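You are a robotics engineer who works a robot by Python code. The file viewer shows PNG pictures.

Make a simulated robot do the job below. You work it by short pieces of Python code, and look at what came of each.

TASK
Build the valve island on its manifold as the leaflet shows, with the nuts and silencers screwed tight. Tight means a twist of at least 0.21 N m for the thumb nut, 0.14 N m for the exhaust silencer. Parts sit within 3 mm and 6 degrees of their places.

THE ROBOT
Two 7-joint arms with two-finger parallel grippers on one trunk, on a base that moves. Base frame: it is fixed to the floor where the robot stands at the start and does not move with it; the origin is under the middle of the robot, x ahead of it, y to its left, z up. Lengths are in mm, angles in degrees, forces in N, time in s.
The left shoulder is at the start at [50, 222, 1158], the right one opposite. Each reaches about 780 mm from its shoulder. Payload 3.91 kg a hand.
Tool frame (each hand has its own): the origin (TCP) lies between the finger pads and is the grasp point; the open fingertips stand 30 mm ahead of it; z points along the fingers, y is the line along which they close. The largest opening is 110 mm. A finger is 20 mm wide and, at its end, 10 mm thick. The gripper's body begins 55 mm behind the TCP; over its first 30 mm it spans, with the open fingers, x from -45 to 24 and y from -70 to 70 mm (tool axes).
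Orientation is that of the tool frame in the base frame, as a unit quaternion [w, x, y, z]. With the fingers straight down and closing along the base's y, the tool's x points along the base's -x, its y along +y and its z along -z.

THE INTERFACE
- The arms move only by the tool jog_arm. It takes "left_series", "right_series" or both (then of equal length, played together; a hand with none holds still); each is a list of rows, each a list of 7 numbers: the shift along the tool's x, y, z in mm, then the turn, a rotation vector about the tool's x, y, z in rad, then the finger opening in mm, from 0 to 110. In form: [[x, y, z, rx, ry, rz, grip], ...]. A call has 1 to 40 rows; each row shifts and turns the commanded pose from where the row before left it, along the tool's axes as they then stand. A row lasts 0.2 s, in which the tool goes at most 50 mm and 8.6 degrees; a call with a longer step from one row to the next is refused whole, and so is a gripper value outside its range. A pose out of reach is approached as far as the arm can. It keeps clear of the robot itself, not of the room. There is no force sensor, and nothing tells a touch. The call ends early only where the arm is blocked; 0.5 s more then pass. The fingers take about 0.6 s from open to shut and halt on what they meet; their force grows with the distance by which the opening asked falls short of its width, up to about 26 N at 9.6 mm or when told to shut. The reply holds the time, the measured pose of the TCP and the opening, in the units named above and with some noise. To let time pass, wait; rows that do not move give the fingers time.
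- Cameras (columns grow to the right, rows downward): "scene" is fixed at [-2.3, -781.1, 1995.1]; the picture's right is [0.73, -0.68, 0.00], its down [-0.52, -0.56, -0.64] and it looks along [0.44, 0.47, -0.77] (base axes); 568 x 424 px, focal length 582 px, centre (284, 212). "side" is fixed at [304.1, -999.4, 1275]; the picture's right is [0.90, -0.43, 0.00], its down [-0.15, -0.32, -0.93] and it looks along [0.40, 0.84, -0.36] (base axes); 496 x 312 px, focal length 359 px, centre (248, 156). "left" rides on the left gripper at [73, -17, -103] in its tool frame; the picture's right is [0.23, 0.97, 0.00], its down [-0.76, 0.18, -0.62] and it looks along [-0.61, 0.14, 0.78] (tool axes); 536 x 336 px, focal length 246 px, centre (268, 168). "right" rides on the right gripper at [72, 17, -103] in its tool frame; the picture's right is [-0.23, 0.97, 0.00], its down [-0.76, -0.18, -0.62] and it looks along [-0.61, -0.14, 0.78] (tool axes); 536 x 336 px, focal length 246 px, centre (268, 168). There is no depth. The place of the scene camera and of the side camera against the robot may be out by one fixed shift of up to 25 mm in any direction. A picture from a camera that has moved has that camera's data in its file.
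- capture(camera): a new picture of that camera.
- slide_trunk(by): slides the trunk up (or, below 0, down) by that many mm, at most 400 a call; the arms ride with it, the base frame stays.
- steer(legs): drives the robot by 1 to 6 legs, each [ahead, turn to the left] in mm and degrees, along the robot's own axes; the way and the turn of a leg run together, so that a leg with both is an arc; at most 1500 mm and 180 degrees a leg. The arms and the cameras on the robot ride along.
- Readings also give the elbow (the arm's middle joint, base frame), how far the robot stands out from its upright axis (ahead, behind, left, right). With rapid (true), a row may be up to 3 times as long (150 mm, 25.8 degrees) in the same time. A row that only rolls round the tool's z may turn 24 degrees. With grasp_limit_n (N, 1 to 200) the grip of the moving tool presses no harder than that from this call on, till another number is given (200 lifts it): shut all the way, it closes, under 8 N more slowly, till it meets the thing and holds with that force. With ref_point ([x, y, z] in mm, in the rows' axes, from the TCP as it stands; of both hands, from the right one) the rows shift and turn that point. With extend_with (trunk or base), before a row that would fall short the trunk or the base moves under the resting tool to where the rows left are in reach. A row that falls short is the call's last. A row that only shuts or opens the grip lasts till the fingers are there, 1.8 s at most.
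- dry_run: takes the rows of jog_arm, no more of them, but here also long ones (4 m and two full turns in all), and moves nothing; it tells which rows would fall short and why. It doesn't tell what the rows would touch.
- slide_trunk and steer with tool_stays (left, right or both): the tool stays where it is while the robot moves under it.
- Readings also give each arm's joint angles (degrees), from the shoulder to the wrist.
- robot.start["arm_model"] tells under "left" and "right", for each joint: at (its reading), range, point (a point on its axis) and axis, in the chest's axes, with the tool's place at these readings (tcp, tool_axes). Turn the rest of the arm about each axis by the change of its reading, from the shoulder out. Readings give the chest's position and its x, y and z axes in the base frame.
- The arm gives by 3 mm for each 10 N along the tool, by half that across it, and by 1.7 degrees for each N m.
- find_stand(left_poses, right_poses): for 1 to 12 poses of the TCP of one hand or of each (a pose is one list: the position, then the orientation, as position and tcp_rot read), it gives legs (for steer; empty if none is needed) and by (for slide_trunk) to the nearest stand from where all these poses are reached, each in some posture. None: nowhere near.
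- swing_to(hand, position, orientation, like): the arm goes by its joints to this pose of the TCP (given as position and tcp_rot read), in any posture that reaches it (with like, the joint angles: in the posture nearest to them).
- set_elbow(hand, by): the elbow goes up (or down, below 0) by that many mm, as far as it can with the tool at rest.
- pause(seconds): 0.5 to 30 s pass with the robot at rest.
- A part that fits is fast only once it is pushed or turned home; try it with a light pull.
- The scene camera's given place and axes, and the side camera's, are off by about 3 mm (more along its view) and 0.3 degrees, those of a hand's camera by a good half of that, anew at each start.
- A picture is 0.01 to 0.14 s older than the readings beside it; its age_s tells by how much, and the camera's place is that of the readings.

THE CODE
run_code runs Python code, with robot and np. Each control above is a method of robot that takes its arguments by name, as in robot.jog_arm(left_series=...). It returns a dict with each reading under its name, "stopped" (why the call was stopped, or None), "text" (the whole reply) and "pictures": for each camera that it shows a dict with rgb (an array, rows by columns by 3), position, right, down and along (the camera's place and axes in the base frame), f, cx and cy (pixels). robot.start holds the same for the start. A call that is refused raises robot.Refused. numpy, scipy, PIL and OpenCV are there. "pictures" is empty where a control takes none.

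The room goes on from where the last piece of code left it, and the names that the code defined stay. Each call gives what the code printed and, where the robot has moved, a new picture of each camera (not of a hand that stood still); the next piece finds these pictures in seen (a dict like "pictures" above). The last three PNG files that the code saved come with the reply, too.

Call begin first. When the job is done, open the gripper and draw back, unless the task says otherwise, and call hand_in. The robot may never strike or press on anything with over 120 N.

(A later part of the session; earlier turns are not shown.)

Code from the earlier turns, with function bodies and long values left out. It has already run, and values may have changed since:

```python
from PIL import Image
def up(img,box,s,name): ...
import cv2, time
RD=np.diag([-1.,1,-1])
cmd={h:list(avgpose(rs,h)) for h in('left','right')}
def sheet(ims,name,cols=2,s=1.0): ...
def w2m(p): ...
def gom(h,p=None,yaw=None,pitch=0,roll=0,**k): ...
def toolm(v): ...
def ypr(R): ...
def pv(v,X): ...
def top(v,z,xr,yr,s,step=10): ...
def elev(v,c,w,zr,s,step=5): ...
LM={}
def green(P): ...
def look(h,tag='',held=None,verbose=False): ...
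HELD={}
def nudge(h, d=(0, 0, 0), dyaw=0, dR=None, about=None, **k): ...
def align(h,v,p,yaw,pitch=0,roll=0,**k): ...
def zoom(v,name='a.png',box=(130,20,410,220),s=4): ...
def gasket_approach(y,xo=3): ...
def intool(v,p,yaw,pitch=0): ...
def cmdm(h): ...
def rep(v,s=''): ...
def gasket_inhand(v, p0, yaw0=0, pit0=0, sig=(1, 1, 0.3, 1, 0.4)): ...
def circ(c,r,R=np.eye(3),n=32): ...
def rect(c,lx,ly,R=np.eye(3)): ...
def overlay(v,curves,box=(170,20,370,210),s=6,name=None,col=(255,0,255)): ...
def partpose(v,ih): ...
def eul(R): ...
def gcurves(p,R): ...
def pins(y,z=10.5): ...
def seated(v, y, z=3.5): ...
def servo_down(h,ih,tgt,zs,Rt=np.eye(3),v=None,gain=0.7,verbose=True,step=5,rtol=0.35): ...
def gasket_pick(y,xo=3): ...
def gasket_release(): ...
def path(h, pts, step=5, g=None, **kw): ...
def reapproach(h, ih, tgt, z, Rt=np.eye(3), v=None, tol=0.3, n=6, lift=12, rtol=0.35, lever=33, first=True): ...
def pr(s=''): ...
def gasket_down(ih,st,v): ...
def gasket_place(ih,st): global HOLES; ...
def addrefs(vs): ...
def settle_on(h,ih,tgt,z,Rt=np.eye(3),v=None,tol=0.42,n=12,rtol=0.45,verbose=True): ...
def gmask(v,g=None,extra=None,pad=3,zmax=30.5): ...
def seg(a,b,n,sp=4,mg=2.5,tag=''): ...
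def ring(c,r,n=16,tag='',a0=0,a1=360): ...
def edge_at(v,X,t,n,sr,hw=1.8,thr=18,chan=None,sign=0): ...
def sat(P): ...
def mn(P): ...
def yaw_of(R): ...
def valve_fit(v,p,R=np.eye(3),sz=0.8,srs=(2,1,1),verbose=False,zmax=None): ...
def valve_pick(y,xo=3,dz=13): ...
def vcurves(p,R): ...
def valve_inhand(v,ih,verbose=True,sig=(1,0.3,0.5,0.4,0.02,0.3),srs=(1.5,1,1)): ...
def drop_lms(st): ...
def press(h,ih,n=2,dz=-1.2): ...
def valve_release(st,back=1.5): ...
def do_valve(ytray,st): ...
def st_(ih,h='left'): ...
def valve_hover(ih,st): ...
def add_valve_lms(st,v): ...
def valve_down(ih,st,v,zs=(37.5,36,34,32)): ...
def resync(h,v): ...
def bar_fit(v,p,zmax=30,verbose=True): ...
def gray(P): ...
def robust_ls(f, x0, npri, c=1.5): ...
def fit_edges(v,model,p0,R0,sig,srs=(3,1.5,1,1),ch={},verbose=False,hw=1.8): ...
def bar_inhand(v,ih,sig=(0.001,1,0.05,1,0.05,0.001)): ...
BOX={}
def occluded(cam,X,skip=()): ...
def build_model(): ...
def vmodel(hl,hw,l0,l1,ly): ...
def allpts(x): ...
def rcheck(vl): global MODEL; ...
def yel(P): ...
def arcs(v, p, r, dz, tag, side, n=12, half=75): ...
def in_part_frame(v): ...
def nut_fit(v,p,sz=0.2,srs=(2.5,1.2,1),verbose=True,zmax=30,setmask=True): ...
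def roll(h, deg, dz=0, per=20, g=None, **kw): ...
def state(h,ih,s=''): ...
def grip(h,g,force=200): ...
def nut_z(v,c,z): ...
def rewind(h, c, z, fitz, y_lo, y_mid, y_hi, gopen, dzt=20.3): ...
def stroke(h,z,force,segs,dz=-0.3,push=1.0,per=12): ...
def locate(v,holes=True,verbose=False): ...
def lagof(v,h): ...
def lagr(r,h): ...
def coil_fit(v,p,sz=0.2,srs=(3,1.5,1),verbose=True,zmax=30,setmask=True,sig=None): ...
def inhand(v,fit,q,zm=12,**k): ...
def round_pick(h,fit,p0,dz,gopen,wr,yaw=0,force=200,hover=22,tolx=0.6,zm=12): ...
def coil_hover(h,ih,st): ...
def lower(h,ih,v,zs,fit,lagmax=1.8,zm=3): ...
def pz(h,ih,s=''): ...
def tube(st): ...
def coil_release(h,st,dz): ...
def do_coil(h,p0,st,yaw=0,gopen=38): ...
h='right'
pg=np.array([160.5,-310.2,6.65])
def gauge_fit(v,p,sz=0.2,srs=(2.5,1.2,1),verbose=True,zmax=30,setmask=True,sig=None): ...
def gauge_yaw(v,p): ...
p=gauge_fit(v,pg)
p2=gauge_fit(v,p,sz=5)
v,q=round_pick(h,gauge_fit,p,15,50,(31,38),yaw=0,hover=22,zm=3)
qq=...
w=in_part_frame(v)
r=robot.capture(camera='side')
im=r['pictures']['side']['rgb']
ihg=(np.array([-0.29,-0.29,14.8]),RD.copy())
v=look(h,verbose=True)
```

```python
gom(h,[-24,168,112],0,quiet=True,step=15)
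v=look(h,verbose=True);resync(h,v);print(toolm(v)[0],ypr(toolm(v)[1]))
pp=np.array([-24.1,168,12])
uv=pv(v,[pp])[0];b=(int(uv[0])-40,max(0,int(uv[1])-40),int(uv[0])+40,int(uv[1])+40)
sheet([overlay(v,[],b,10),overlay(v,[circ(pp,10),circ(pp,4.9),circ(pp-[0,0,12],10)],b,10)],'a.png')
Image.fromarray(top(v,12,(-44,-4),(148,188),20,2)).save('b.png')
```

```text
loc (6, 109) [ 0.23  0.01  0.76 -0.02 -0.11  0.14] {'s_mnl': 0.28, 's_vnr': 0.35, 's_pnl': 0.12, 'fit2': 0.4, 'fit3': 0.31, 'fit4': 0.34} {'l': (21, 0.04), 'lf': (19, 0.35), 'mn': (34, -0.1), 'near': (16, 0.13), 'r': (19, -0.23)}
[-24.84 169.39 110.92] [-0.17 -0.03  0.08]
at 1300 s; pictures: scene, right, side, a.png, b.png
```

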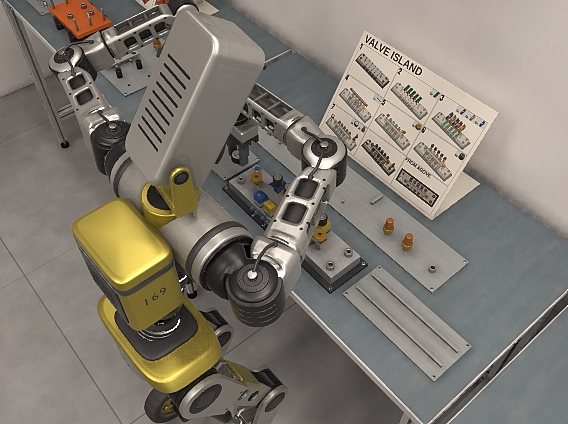

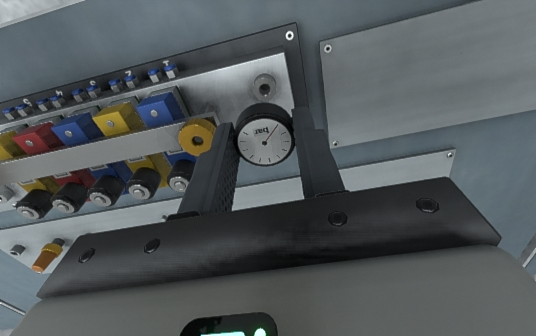

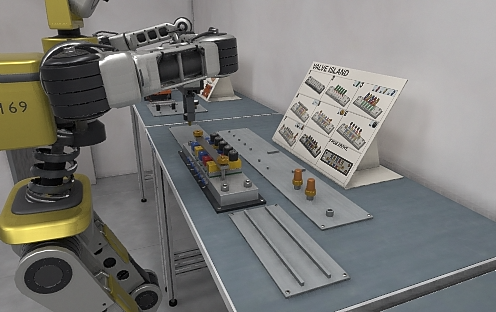

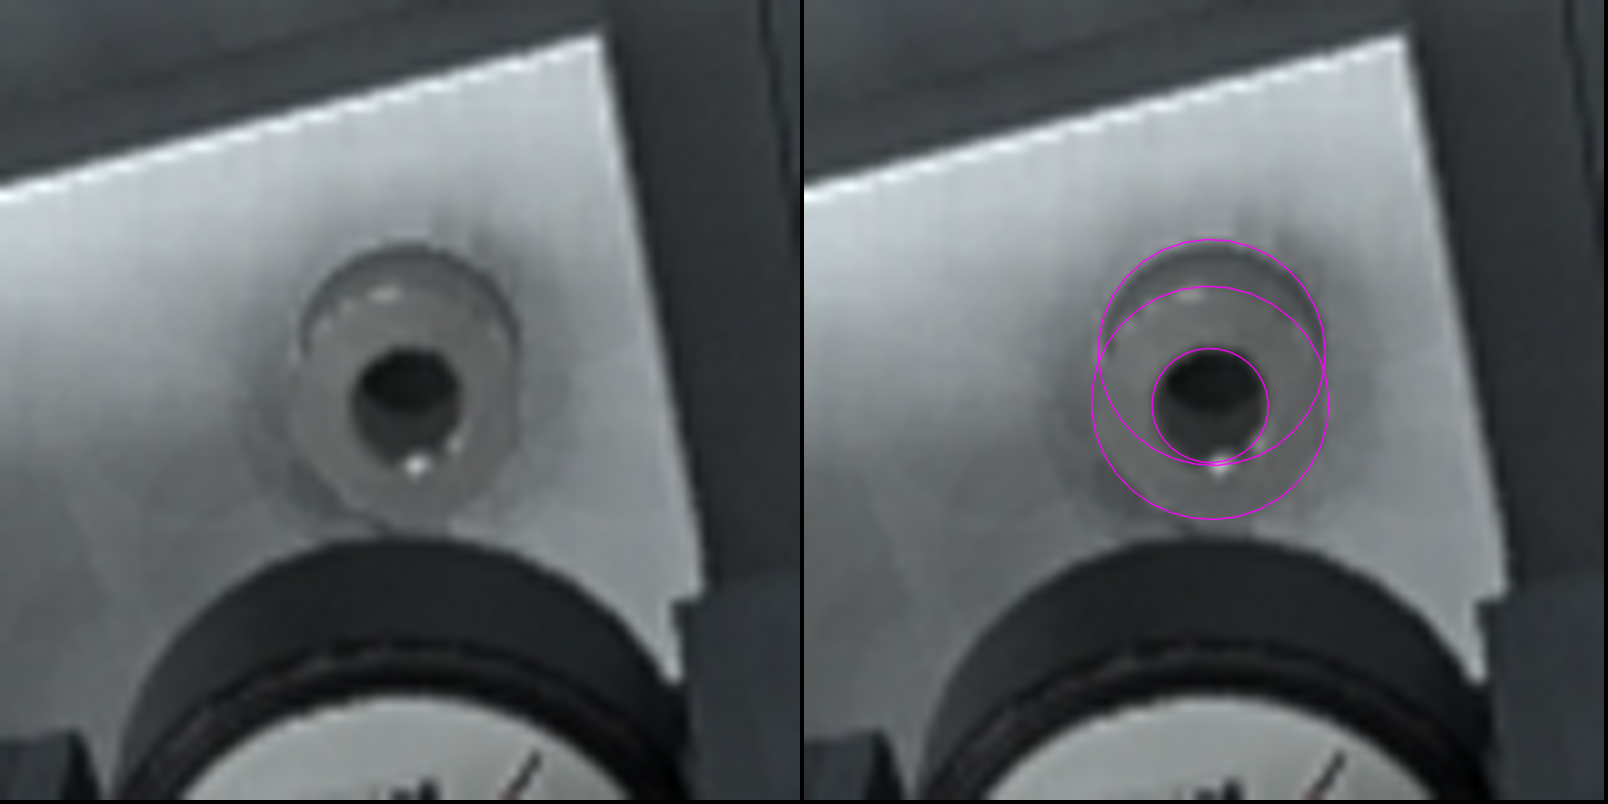

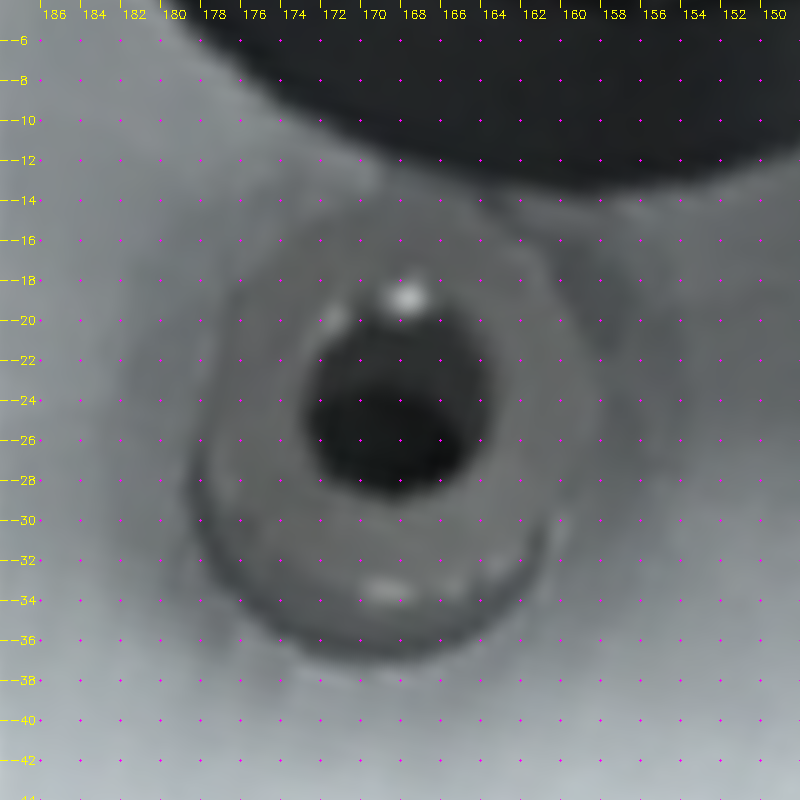

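```python
gom(h,[-24.4,168.3,80],0,quiet=True,step=10)
v=look(h,verbose=True);resync(h,v)
v=settle_on(h,ihg,[-24.15,168.05],55,v=v)
v,ok=lower(h,ihg,v,[51,48,45.5,43,40.5,38.5],gauge_fit);print(ok)
zoom(v,'a.png')
```

```text
loc (3, 88) [ 0.5  -1.07 -0.35  0.1   0.11  0.02] {'s_mnl': 0.3, 's_vnr': 0.17, 'fit3': 0.62} {'l': (15, 0.09), 'lf': (18, 0.31), 'mn': (31, -0.09), 'near': (12, 0.09), 'r': (12, -0.08)}
 appr 0 err [ 0.13 -0.81 10.74] [-0.17 -0.03  0.15] (3, 88)
 appr 1 err [ 0.37 -0.37 -0.04] [-0.16 -0.05  0.2 ] (2, 83)
 appr 2 err [-0.62  0.52 -0.41] [-0.13 -0.03  0.19] (2, 85)
 appr 3 err [ 0.47  0.12 -0.12] [-0.11 -0.01  0.12] (2, 85)
51 [-23.68 168.07  51.74] [-0.12 -0.03  0.18] (2, 84) 34.6 slip [-0.05 -0.01  0.03]
48 [-23.43 168.01  48.75] [-0.18 -0.06  0.21] (2, 81) 34.6 slip [-0.05 -0.01  0.03]
45.5 [-24.22 168.63  46.64] [-0.17 -0.03  0.18] (2, 81) 34.6 slip [-0.05 -0.01  0.02]
43 [-23.57 168.03  43.48] [-0.13 -0.03  0.17] (2, 80) 34.6 slip [-0.05 -0.01  0.03]
40.5 [-23.26 168.24  41.08] [-0.16 -0.12  0.32] (2, 77) 34.6 slip [-0.04 -0.01  0.02]
38.5 [-23.32 168.21  38.92] [-0.17 -0.04  0.26] (2, 74) 34.6 slip [-0.05 -0.01  0.03]
True
at 1313 s; pictures: scene, right, side, a.png
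```

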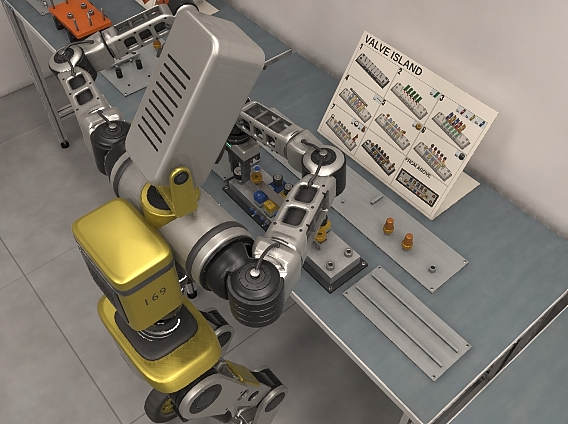

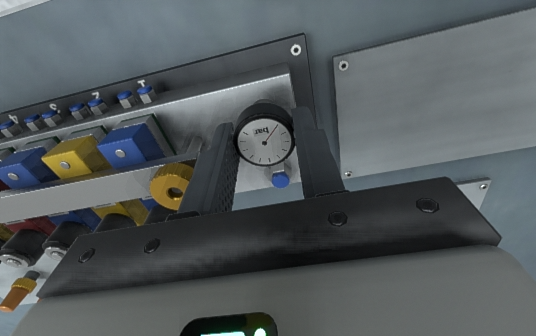

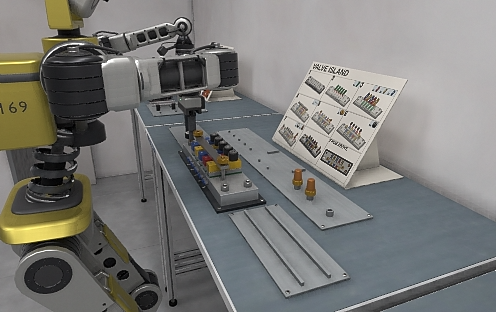

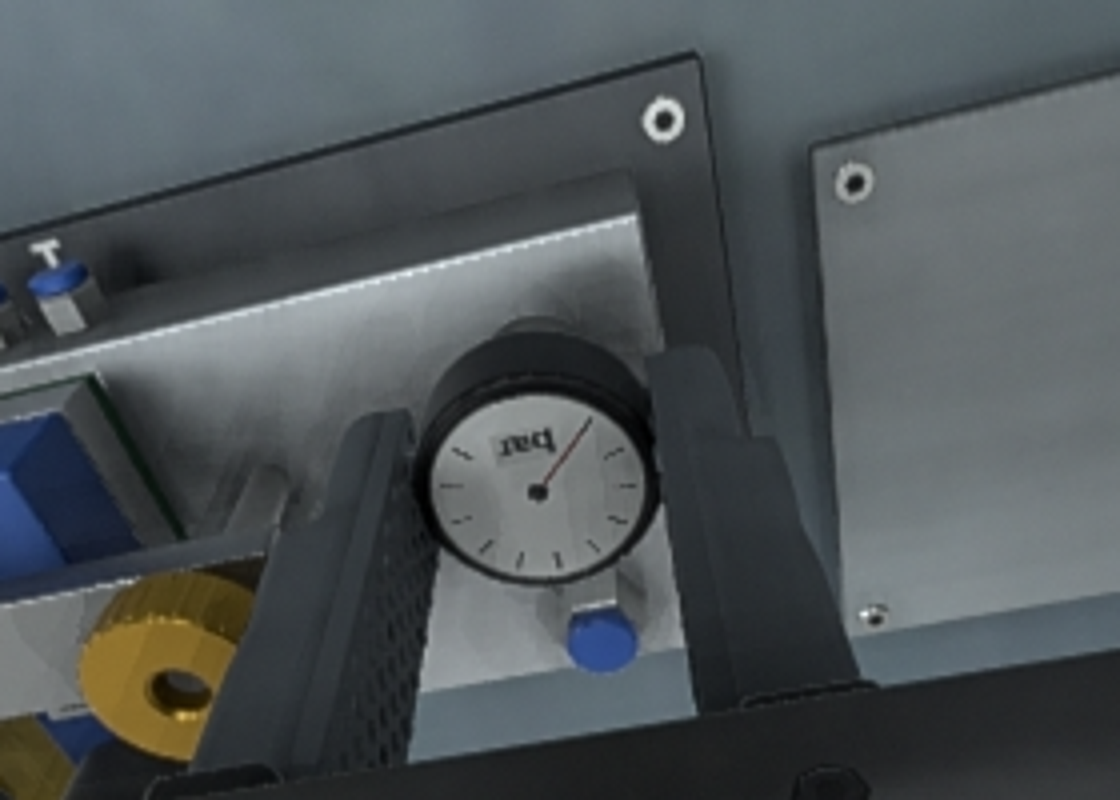

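```python
def st(h,ih,fit,s=''):
    v=look(h);p,R=partpose(v,ih);q=inhand(v,fit,ih[0],verbose=False,zm=3,sig=(0.3,0.3,2,1e-3,1e-3,1e-3))
    pt,Rt=toolm(v);pr=pt+Rt@q
    print(s,'part',pr,eul(R),'cmd',w2m(cmd[h][0]+cmd[h][1]@ih[0]),'slip',q-ih[0],v['g']);return v,pr
v,p=st(h,ihg,gauge_fit)
z0=p[2]-w2m(cmd[h][0]+cmd[h][1]@ihg[0])[2]
for k in range(8):
    nudge(h,[-0.5 if k==0 else 0,0,-1.3]);v,p=st(h,ihg,gauge_fit,k)
    lag=p[2]-w2m(cmd[h][0]+cmd[h][1]@ihg[0])[2]-z0
    if lag>2.6:break
print(lag);zoom(v,'a.png')
```

```text
part [-23.24 168.19  38.83] [-0.17 -0.05  0.25] cmd [-24.1  168.09  38.8 ] slip [-0.08 -0.02  0.07] 34.6
0 part [-23.59 168.37  37.67] [-0.21 -0.18  0.13] cmd [-24.6  168.09  37.5 ] slip [-0.07 -0.03  0.06] 34.6
1 part [-23.8  168.24  36.85] [-0.18 -0.18  0.07] cmd [-24.6  168.09  36.2 ] slip [-0.06 -0.03  0.05] 34.6
2 part [-23.79 168.11  35.85] [-0.12 -0.02  0.19] cmd [-24.6  168.09  34.9 ] slip [-0.06 -0.02  0.05] 34.6
3 part [-23.53 167.63  35.91] [-0.15  0.18  0.19] cmd [-24.6  168.09  33.6 ] slip [-0.06 -0.07 -0.05] 34.6
4 part [-23.52 167.64  35.89] [-0.16  0.18  0.17] cmd [-24.6  168.09  32.3 ] slip [-0.07 -0.07 -0.04] 34.6
3.5599762194090587
at 1318 s; pictures: scene, right, side, a.png
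```

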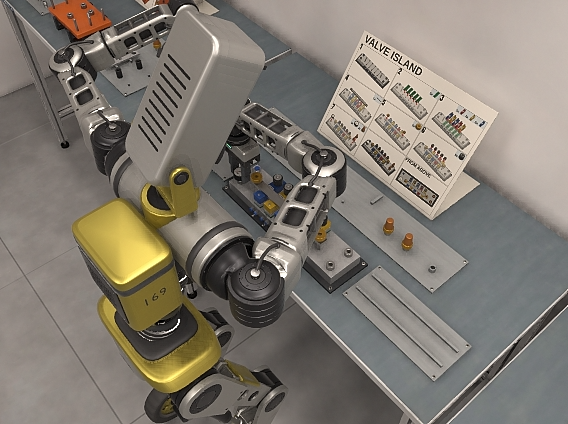

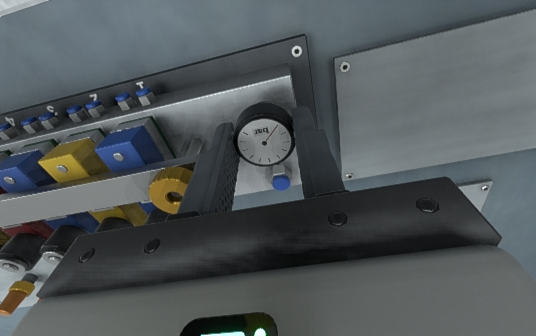

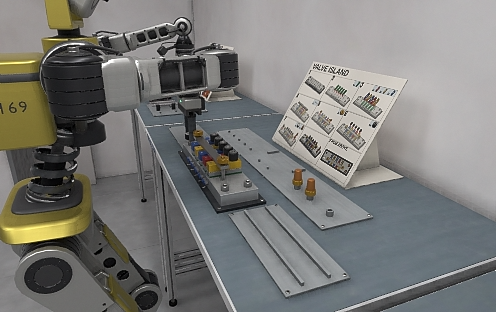

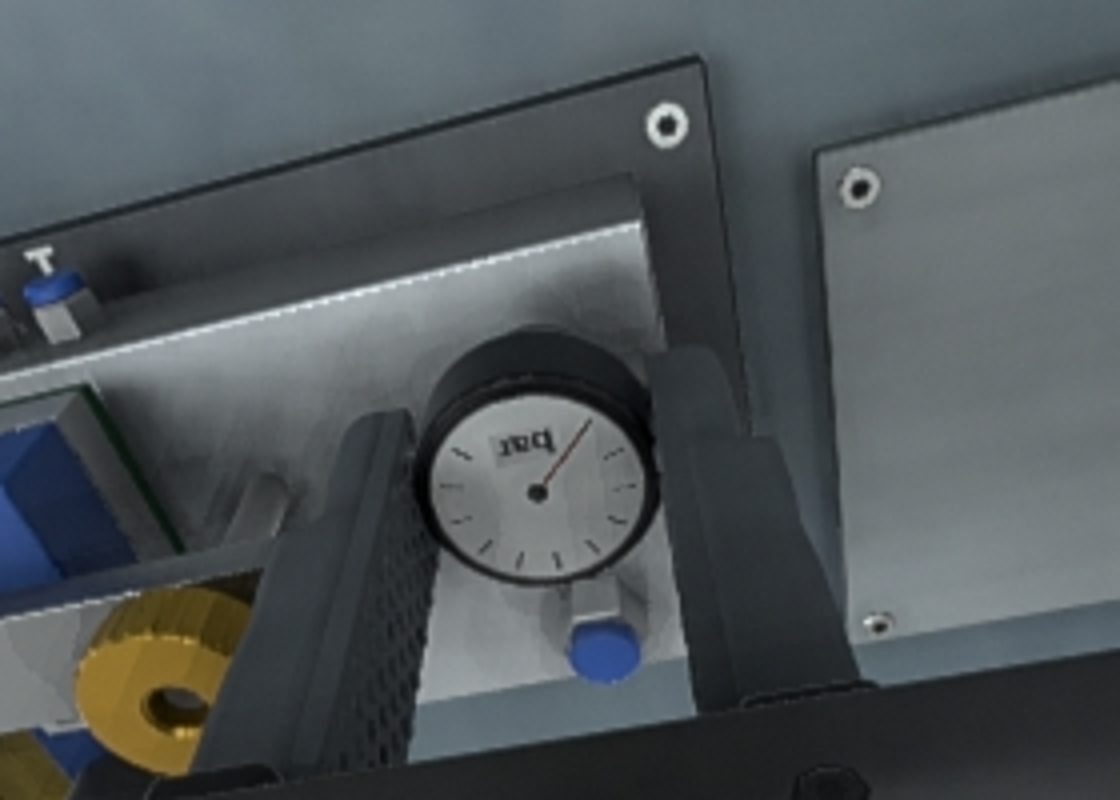

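```python
nudge(h,[0,0,-1.3]);v,p=st(h,ihg,gauge_fit,'push')
nudge(h,[0,0,4.9]);v,p=st(h,ihg,gauge_fit,'zero')
nudge(h,[0,0,1.2]);v,p=st(h,ihg,gauge_fit,'pull1')
nudge(h,[0,0,1.1]);v,p=st(h,ihg,gauge_fit,'pull2')
w=in_part_frame(v);print('yaw in hand',gauge_yaw(w,RD@ihg[0]))
```

```text
push part [-23.53 167.62  35.9 ] [-0.16  0.18  0.16] cmd [-24.6  168.09  31.  ] slip [-0.06 -0.08 -0.04] 34.6
zero part [-23.51 167.62  35.9 ] [-0.16  0.17  0.17] cmd [-24.6  168.09  35.9 ] slip [-0.07 -0.07 -0.03] 34.6
pull1 part [-23.52 167.61  35.92] [-0.17  0.14  0.16] cmd [-24.6  168.09  37.1 ] slip [-0.08 -0.08 -0.03] 34.6
pull2 part [-23.51 167.65  35.89] [-0.16  0.12  0.18] cmd [-24.6  168.09  38.2 ] slip [-0.07 -0.07 -0.03] 34.6
yaw in hand 0.25
at 1322 s; pictures: scene, side
```

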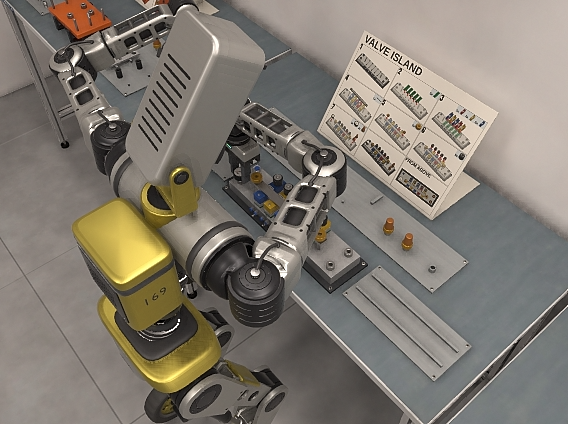

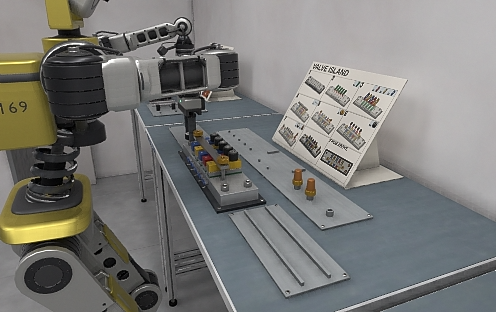

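```python
nudge(h,[0.5,0,-2.6]);grip(h,41);HELD['right']=None
v=look(h);print(v['g'],toolm(v)[0])
nudge(h,[0,0,22],step=6);v=look(h);p=gauge_fit(v,[-24,168,35.9]);print(gauge_yaw(v,p));zoom(v,'a.png')
BOX['gauge']=([-42,150,12],[-6,186,36])
gom(h,[-24,168,135],0,quiet=True,step=20);v=look(h);p=gauge_fit(v,[-24,168,35.9]);print(gauge_yaw(v,p));zoom(v,'b.png')
```

```text
40.8 [-23.88 168.    50.67]
fit [-23.56 167.67  35.86] [0. 0. 0.] 36 rms 0.07 {'dial': (36, -0.01)}
0.25
fit [-23.82 167.86  35.96] [ 0. -0. -0.] 36 rms 0.09 {'dial': (36, 0.05)}
0.25
at 1327 s; pictures: scene, right, side, a.png, b.png
```

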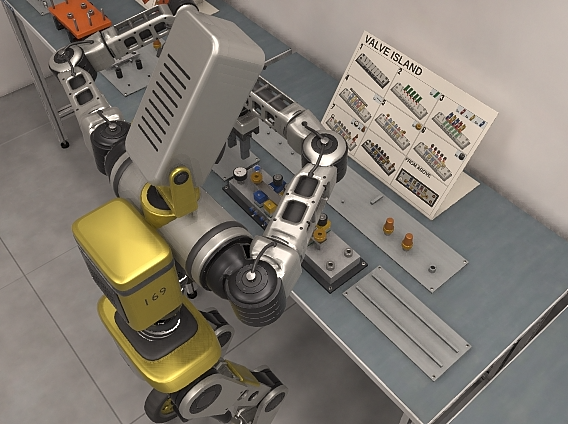

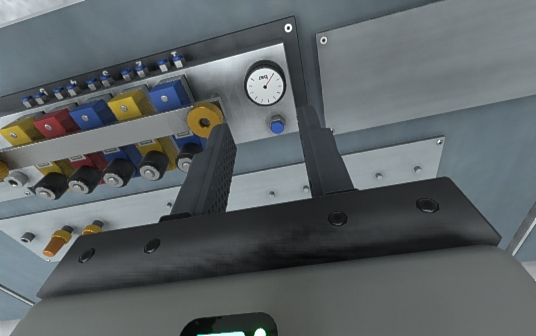

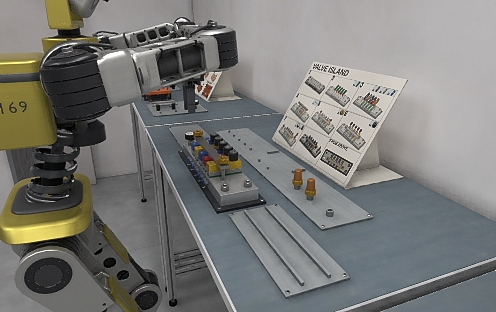

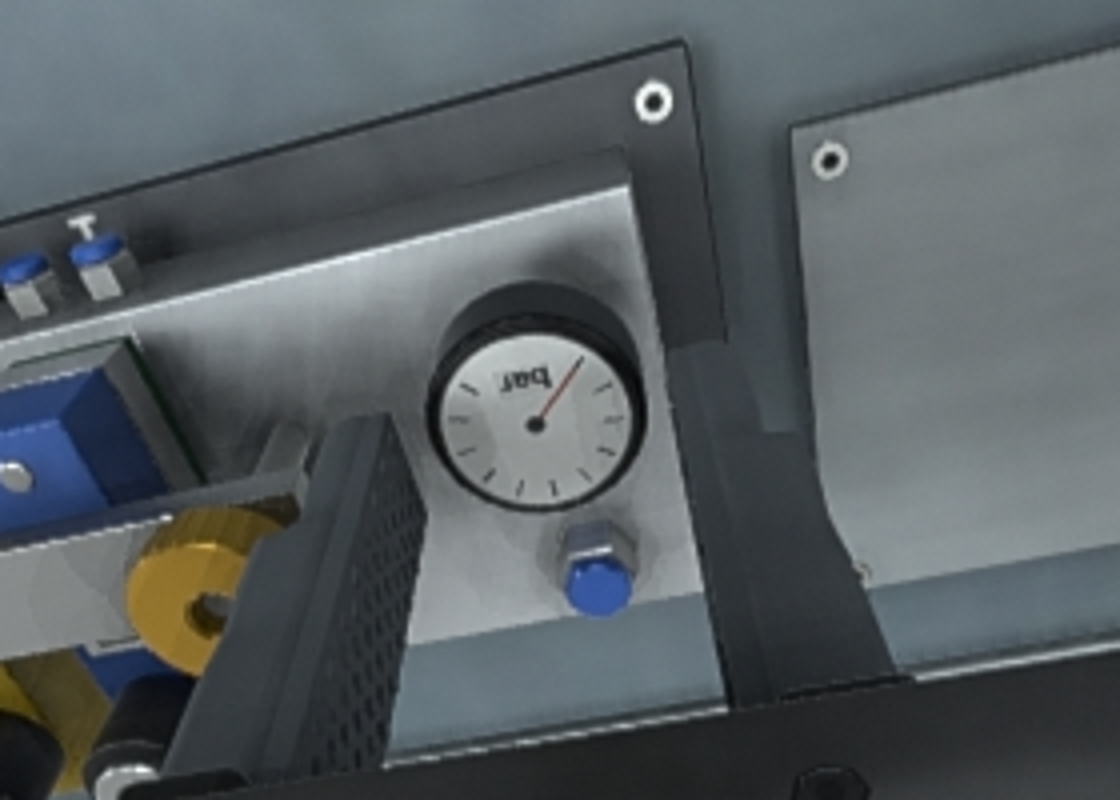

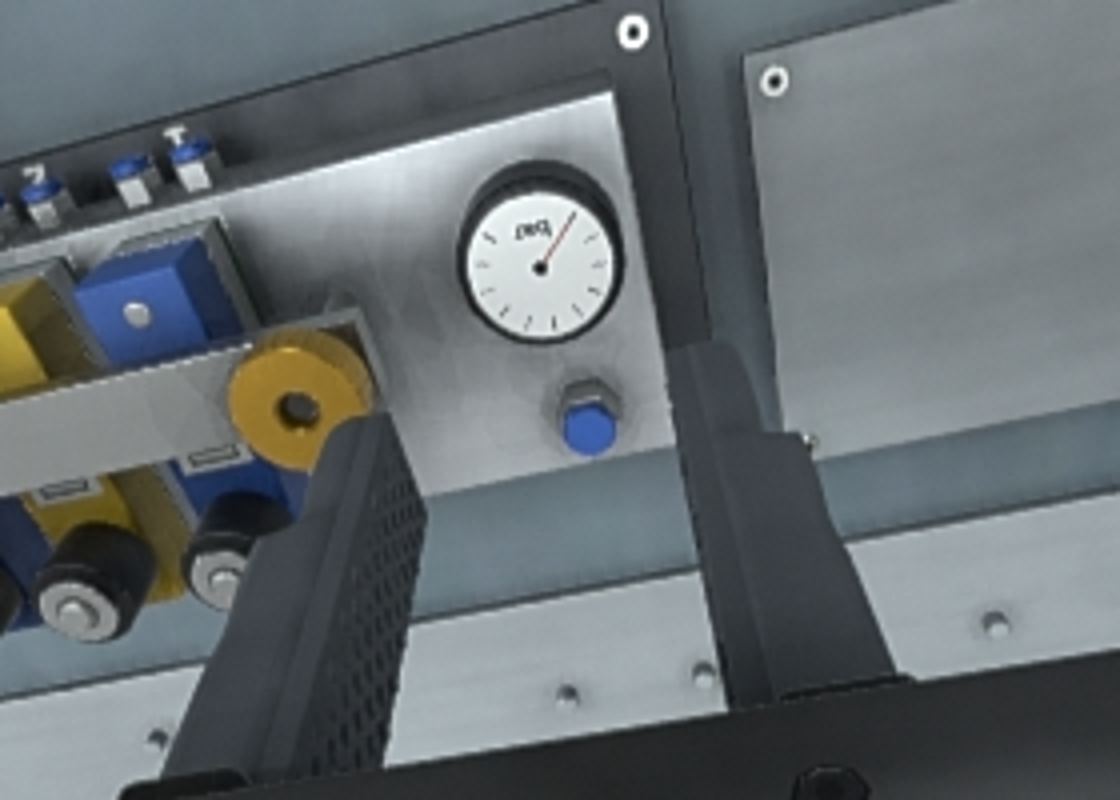

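```python
gom(h,[0,-168,135],0,quiet=True,step=30);v=look(h,verbose=True);resync(h,v)
gom(h,[0,-168,100],0,quiet=True,step=20);v=look(h,verbose=True);resync(h,v)
ims=[top(v,12,(x-18,x+18),(-186,-150),20,2) for x in(-28,28)];sheet(ims,'a.png')
gom(h,[160,-169.3,100],0,quiet=True,step=30)
gom(h,[160,-169.3,70],0,g=42,quiet=True,step=20);v=look(h,verbose=True);resync(h,v);vs=v
ps=np.array([159.7,-169.3,20])
uv=pv(v,[ps])[0];b=(int(uv[0])-40,max(0,int(uv[1])-55),int(uv[0])+40,int(uv[1])+25)
sheet([overlay(v,[],b,11),overlay(v,[circ(ps,8),circ(ps-[0,0,26],10),circ(ps-[0,0,26.5],12.5),circ(ps-[0,0,38],12.5)],b,11)],'b.png')
Image.fromarray(elev(v,[159.9,-229.5],22,(-40,35),14)).save('c.png')
```

```text
loc (7, 62) [-1.24  0.95 -0.06 -0.14  0.15 -0.26] {'s_mnr': 0.07, 's_gnl': 0.01, 's_pnr': 0.08, 'p1': 0.22, 'p2': 0.16, 'portNR': 0.05, 'portFR': 0.06} {'l': (9, -0.06), 'lf': (12, 0.07), 'll': (2, 0.07), 'lr': (4, -0.14), 'mf': (7, -0.01), 'mn': (10, 0.08), 'near': (2, 0.13), 'r': (16, 0.09)}
loc (4, 48) [-0.17 -0.41  0.25 -0.2   0.09  0.12] {'s_mnr': 0.11, 's_gnl': 0.03, 'portNR': 0.21, 'portFR': 0.11} {'l': (6, -0.03), 'lf': (12, 0.03), 'mf': (6, 0.04), 'mn': (10, 0.07), 'near': (3, 0.15), 'r': (11, 0.03)}
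loc (0, 0) [0. 0. 0. 0. 0. 0.] {} {}
at 1335 s; pictures: scene, right, side, a.png, b.png, c.png
```

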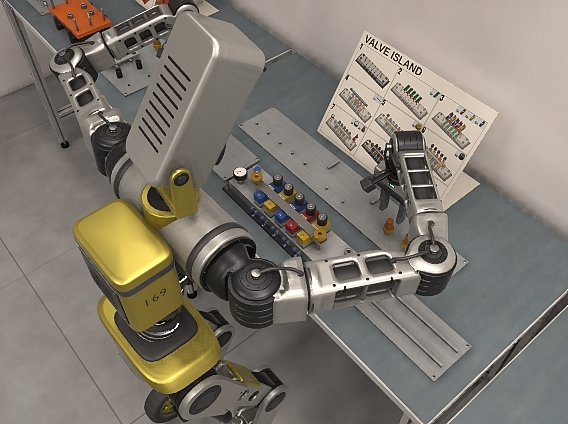

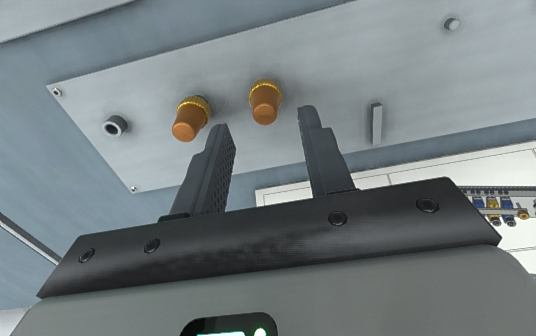

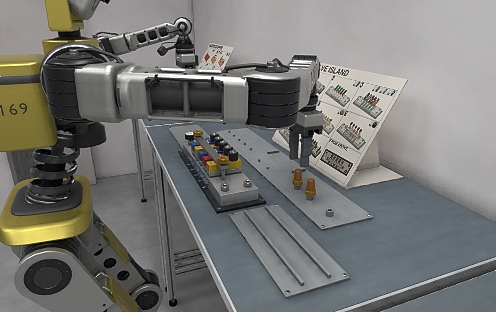

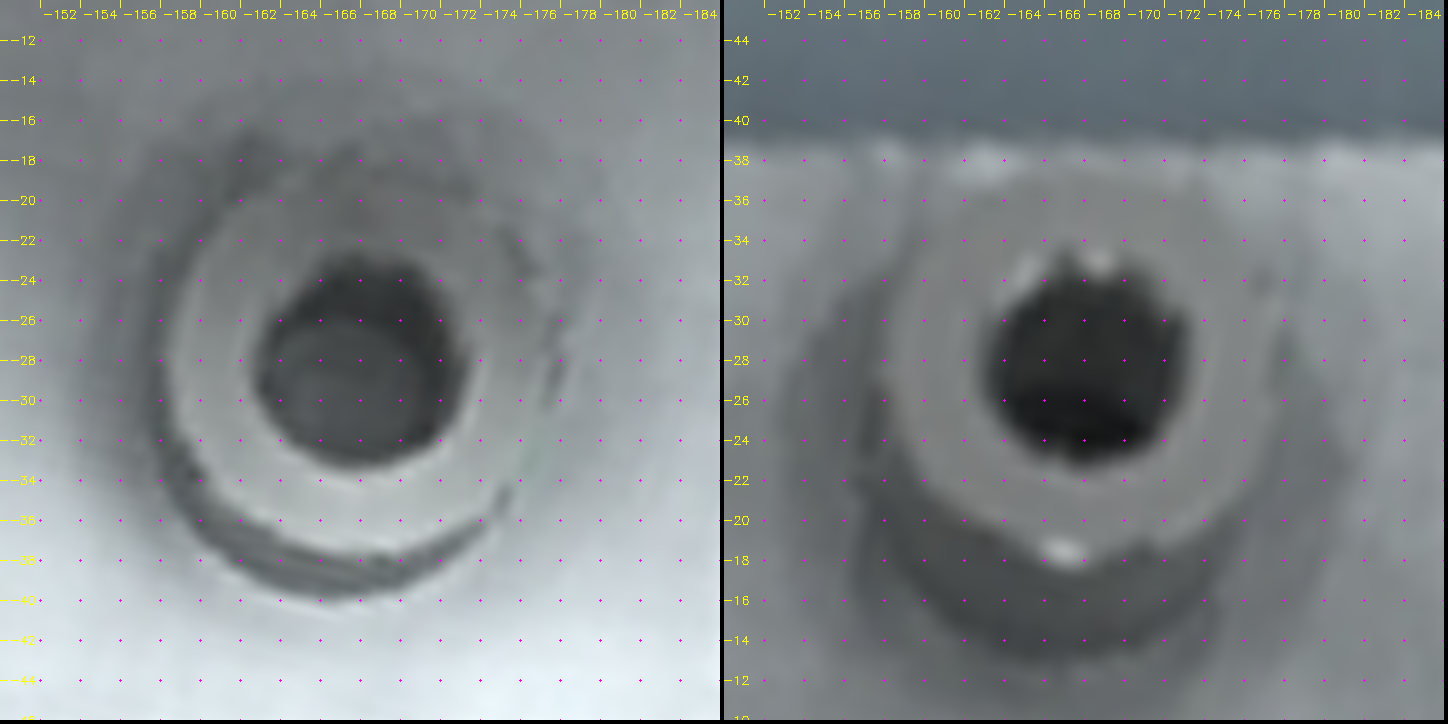

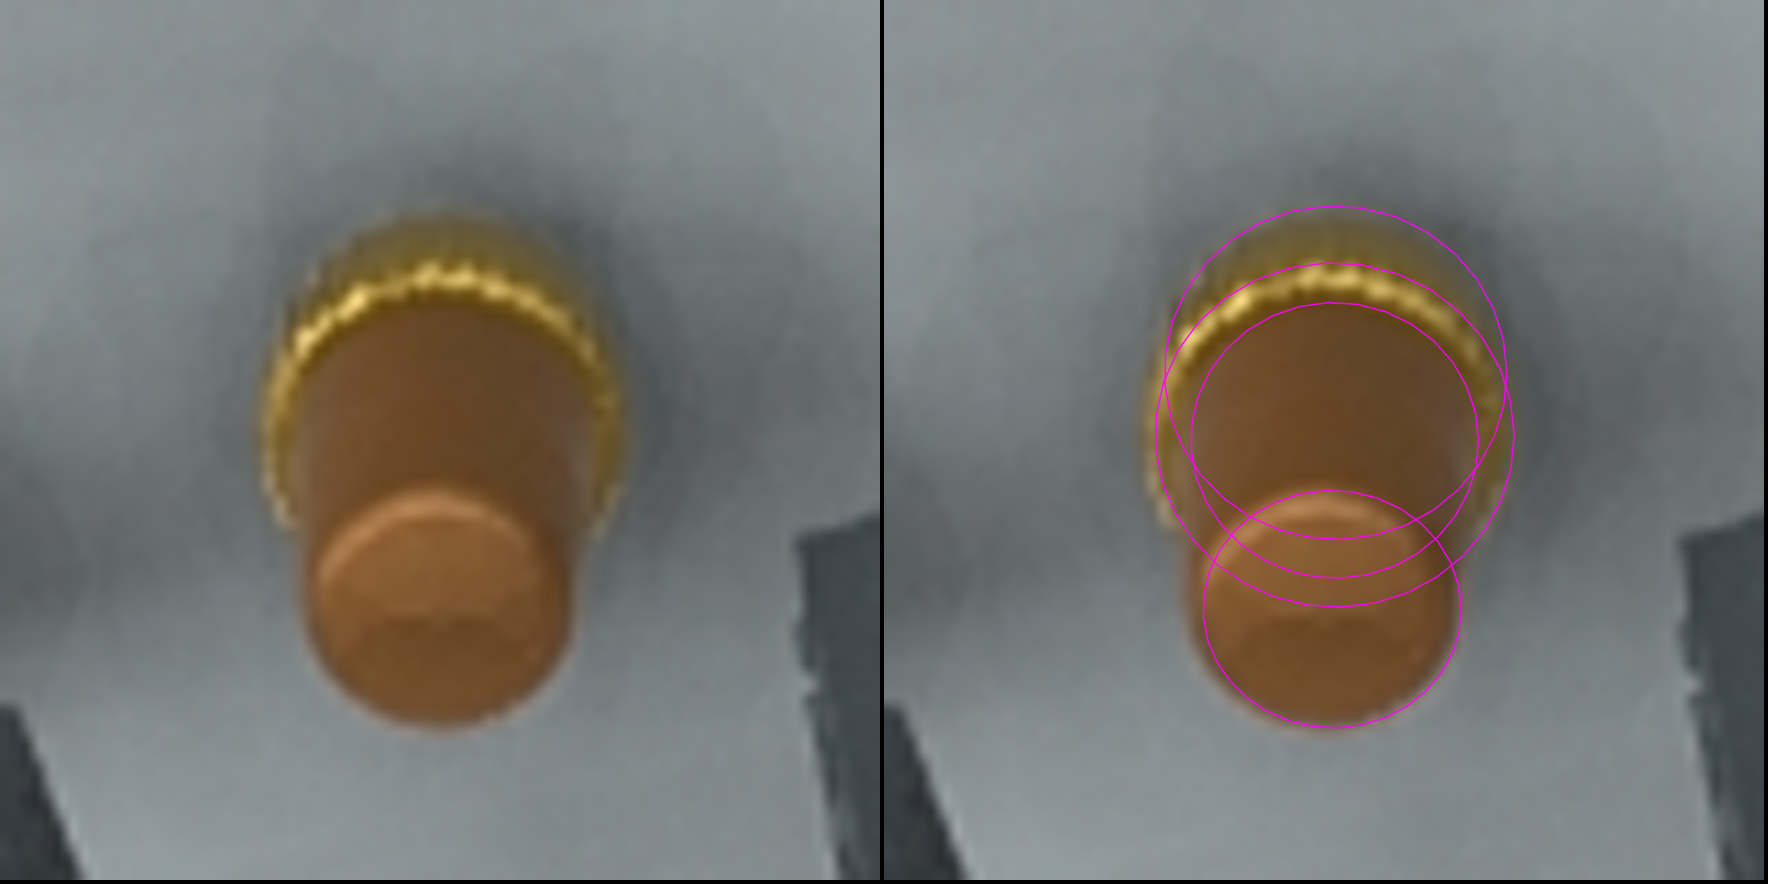

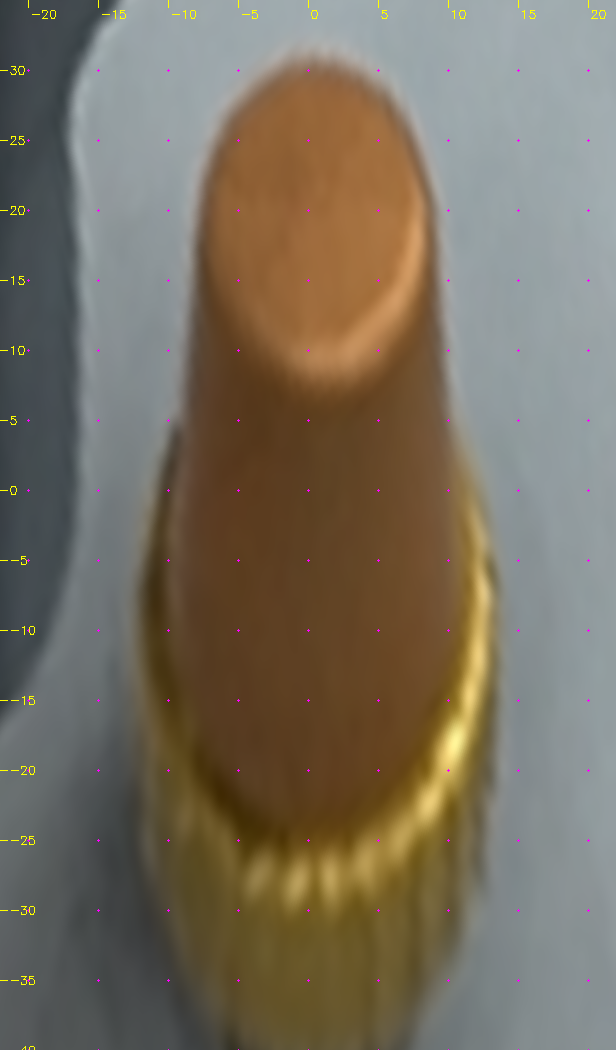

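```python
org=lambda P:P[...,0]-P[...,2]
def sil_model(v,p):
    M=arcs(v,p,8.25,-0.5,'far','far',14,90)+arcs(v,p,12.45,-37.7,'bot','near',10,65)
    d=np.array(p)[:2]-v['mp'][:2];a=np.degrees(np.arctan2(d[1],d[0]))
    for s in(-1,1):M+=ring([0,0,-27],12.55,3,'side',a+s*85-12,a+s*85+24)
    return M
def sil_fit(v,p,sz=0.2,srs=(2.5,1.2,1),verbose=True,zmax=30,setmask=True,sig=None,full=False):
    if setmask:v['mask']=gmask(v,pad=1,zmax=30)
    ch={'far':dict(chan=org,sign=-1),'bot':dict(chan=yel,sign=-1,thr=8),'side':dict(chan=yel,sign=-1,thr=10)}
    p,R,n=fit_edges(v,sil_model(v,p),p,np.eye(3),sig or (3,3,sz,1e-3,1e-3,1e-3),srs=srs,ch=ch,hw=0.8,verbose=verbose);return (p,R) if full else p
p=sil_fit(v,ps);p2=sil_fit(v,p,sz=5);p3=sil_fit(v,[159.9,-229.5,20]);p4=sil_fit(v,p3,sz=5)
sil_fit(v,p,sig=(3,3,0.1,1e-3,3,3))
```

```text
fit [ 159.85 -169.89   19.85] [-0. -0. -0.] 27 rms 0.34 {'bot': (7, -0.36), 'far': (14, -0.17), 'side': (6, 0.24)}
fit [ 160.8  -170.16   17.81] [ 0. -0. -0.] 27 rms 0.27 {'bot': (7, -0.09), 'far': (14, -0.05), 'side': (6, 0.37)}
fit [ 159.79 -230.17   19.77] [-0. -0. -0.] 30 rms 0.32 {'bot': (10, -0.34), 'far': (14, -0.23), 'side': (6, 0.19)}
fit [ 160.73 -231.25   17.57] [-0. -0. -0.] 30 rms 0.21 {'bot': (10, -0.02), 'far': (14, -0.04), 'side': (6, 0.33)}
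fit [ 159.55 -169.84   19.86] [ 0.   -0.3  -1.15] 26 rms 0.18 {'bot': (6, 0.03), 'far': (14, -0.01), 'side': (6, 0.25)}
at 1335 s; pictures: none, as the robot has not moved
```

```python
def sil_model(v,p):
    M=arcs(v,p,8.05,-0.5,'far','far',14,90)+arcs(v,p,12.15,-37.7,'bot','near',10,65)
    d=np.array(p)[:2]-v['mp'][:2];a=np.degrees(np.arctan2(d[1],d[0]))
    for s in(-1,1):M+=ring([0,0,-27],12.75,3,'side',a+s*85-12,a+s*85+24)
    return M
v,q=round_pick(h,sil_fit,[159.85,-169.9,20],-8.5,40,(22,27),yaw=0,hover=15)
zoom(v,'a.png')
for d in (4,8,20):
    nudge(h,[0,0,d],step=4);v=look(h);qq=inhand(v,sil_fit,q,verbose=False);print(d,toolm(v)[0],v['g'],qq, inhand(v,sil_fit,q,verbose=True,sz=3))
r=robot.capture(camera='side');im=r['pictures']['side']['rgb'];up(im,(270,125,340,205),11,'b.png')
```

```text
in tool [0.   0.3  1.72] (0, 0)
 in tool [-0.42 -0.39 -7.12] (0, 0)
 in tool [ 0.52 -0.69 -9.68] (0, 0)
fit [ 160.18 -169.81   19.92] [ 0. -0. -0.] 19 rms 0.13 {'bot': (8, -0.01), 'far': (11, -0.02)}
gripped 23.7 [ 0.57 -0.23 -9.69] [ 160.73 -169.57   10.23]
fit [-0.32 -0.31  9.35] [ 0.  0. -0.] 24 rms 0.14 {'bot': (10, 0.02), 'far': (11, -0.02), 'side': (3, 0.06)}
4 [ 161.58 -170.41   15.92] 23.7 [ 0.46 -0.27 -9.55] [ 0.32 -0.31 -9.35]
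fit [-0.31 -0.31  9.3 ] [ 0.  0. -0.] 24 rms 0.12 {'bot': (10, 0.0), 'far': (11, -0.02), 'side': (3, -0.03)}
8 [ 161.45 -169.32   23.49] 23.7 [ 0.46 -0.28 -9.53] [ 0.31 -0.31 -9.3 ]
fit [-0.04 -0.41  9.02] [ 0. -0.  0.] 24 rms 0.12 {'bot': (10, 0.0), 'far': (11, 0.0), 'side': (3, -0.01)}
20 [ 160.34 -169.51   43.4 ] 23.7 [ 0.3  -0.35 -9.43] [ 0.04 -0.41 -9.02]
at 1346 s; pictures: scene, right, side, a.png, b.png
```

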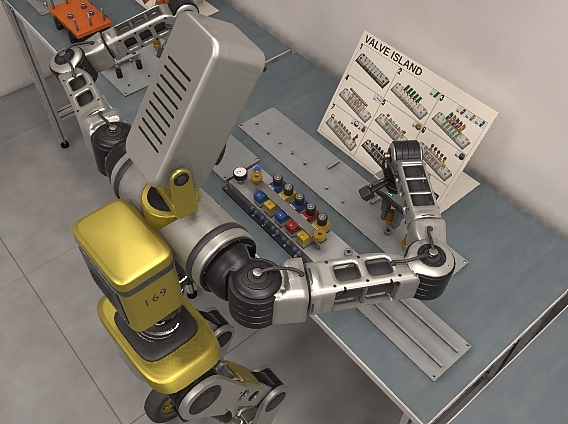

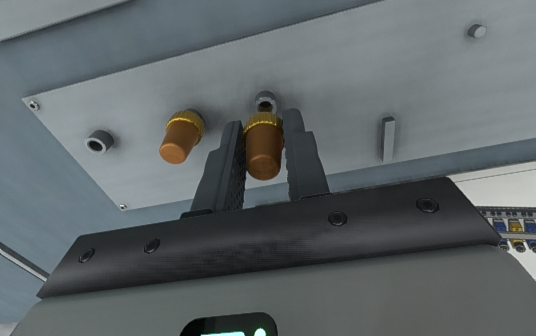

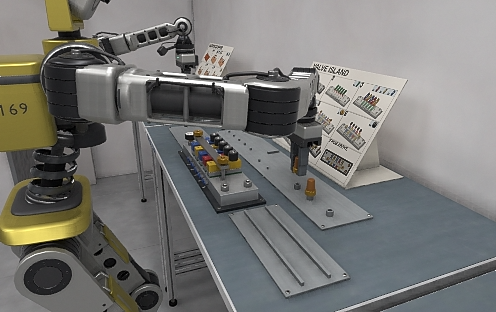

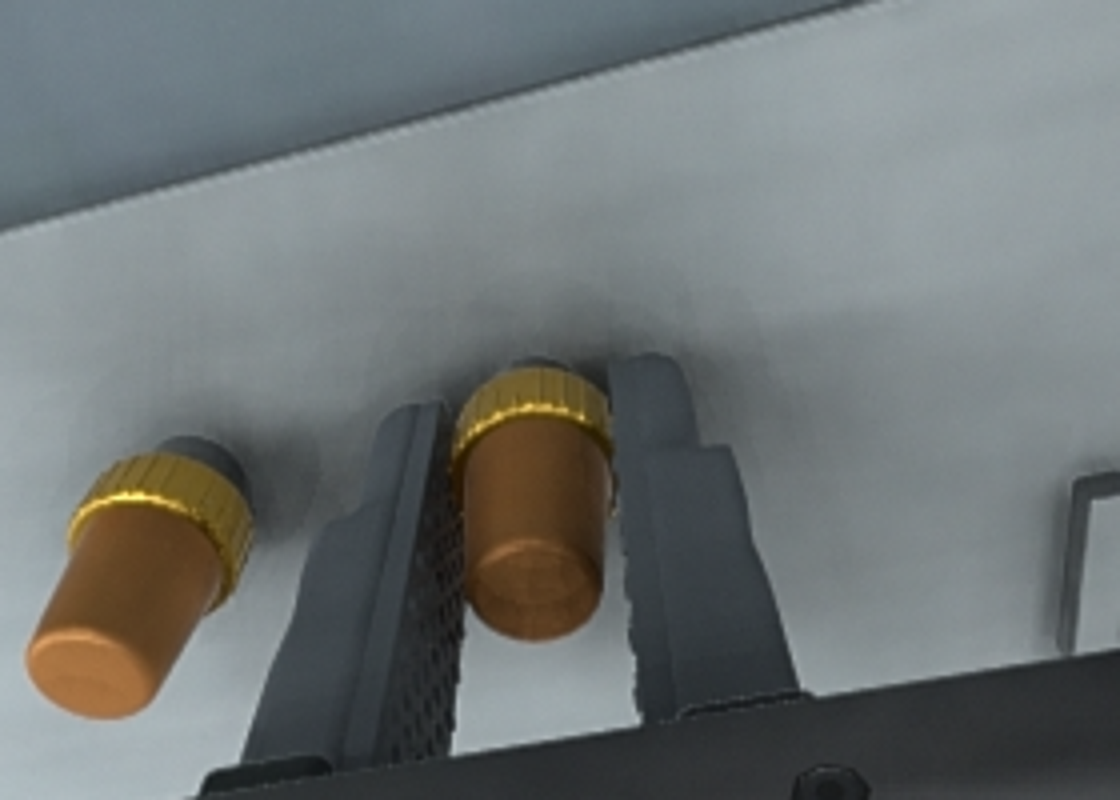

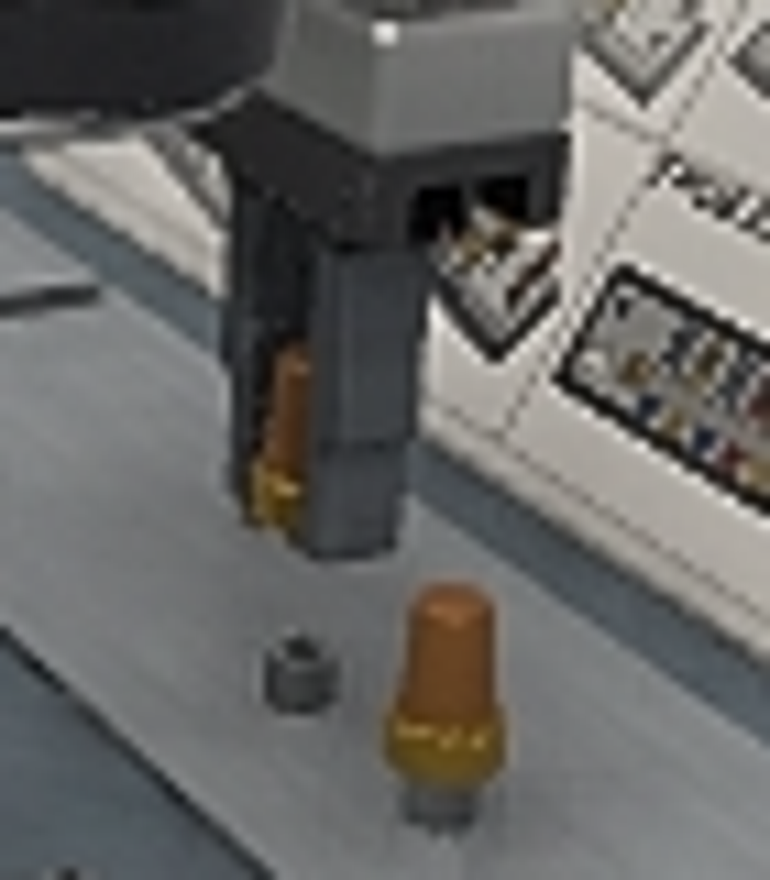

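```python
HELD['right']=[((-14,14),(-14,14),(15,30)),((-11,11),(-11,11),(-11,17)),((-6,6),(-6,6),(28,41))]
gom(h,[160,-169,100],0,quiet=True,step=20)
gom(h,[28,-168,100],0,quiet=True,step=25);v=look(h,verbose=True);resync(h,v)
qq=inhand(v,sil_fit,q,verbose=True);print(qq)
w=in_part_frame(v);w['mask']=gmask(v,pad=1);print(sil_fit(w,RD@qq,setmask=False,sig=(3,3,0.1,1e-3,3,3)))
ihs=(np.array([0.45,-0.28,-9.55]),RD.copy())
gom(h,[28,-168,70],0,quiet=True,step=10);v=look(h,verbose=True);resync(h,v)
cF=np.array([28,-168.])
v=settle_on(h,ihs,cF,67,v=v)
zoom(v,'a.png')
```

```text
loc (2, 32) [-0.46  0.17  0.33 -0.1  -0.08  0.02] {'s_gnl': 0.12, 's_pnr': 0.2} {'l': (4, -0.06), 'lf': (9, -0.03), 'll': (2, 0.09), 'lr': (2, -0.11), 'mf': (8, 0.11), 'r': (7, 0.01)}
fit [-0.33 -0.3   9.44] [ 0.  0. -0.] 24 rms 0.24 {'bot': (10, -0.05), 'far': (11, -0.1), 'side': (3, -0.23)}
[ 0.33 -0.3  -9.44]
fit [-0.43 -0.34  9.44] [ 0.    0.09 -0.25] 19 rms 0.11 {'bot': (8, 0.01), 'far': (11, -0.03)}
[-0.43 -0.34  9.44]
loc (2, 25) [ 0.35 -0.13  0.13 -0.08 -0.05  0.08] {'s_gnl': 0.04, 's_pnr': 0.02} {'l': (4, -0.04), 'lf': (8, -0.03), 'll': (2, 0.14), 'lr': (2, -0.11), 'mf': (6, 0.09), 'r': (3, 0.06)}
 appr 0 err [-0.96 -0.05 13.69] [-0.17  0.08  0.19] (2, 25)
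 appr 1 err [-0.72  0.08 -0.  ] [-0.15  0.11  0.22] (2, 21)
 appr 2 err [-0.43  0.2  -0.12] [-0.14  0.11  0.19] (2, 20)
at 1354 s; pictures: scene, right, side, a.png
```

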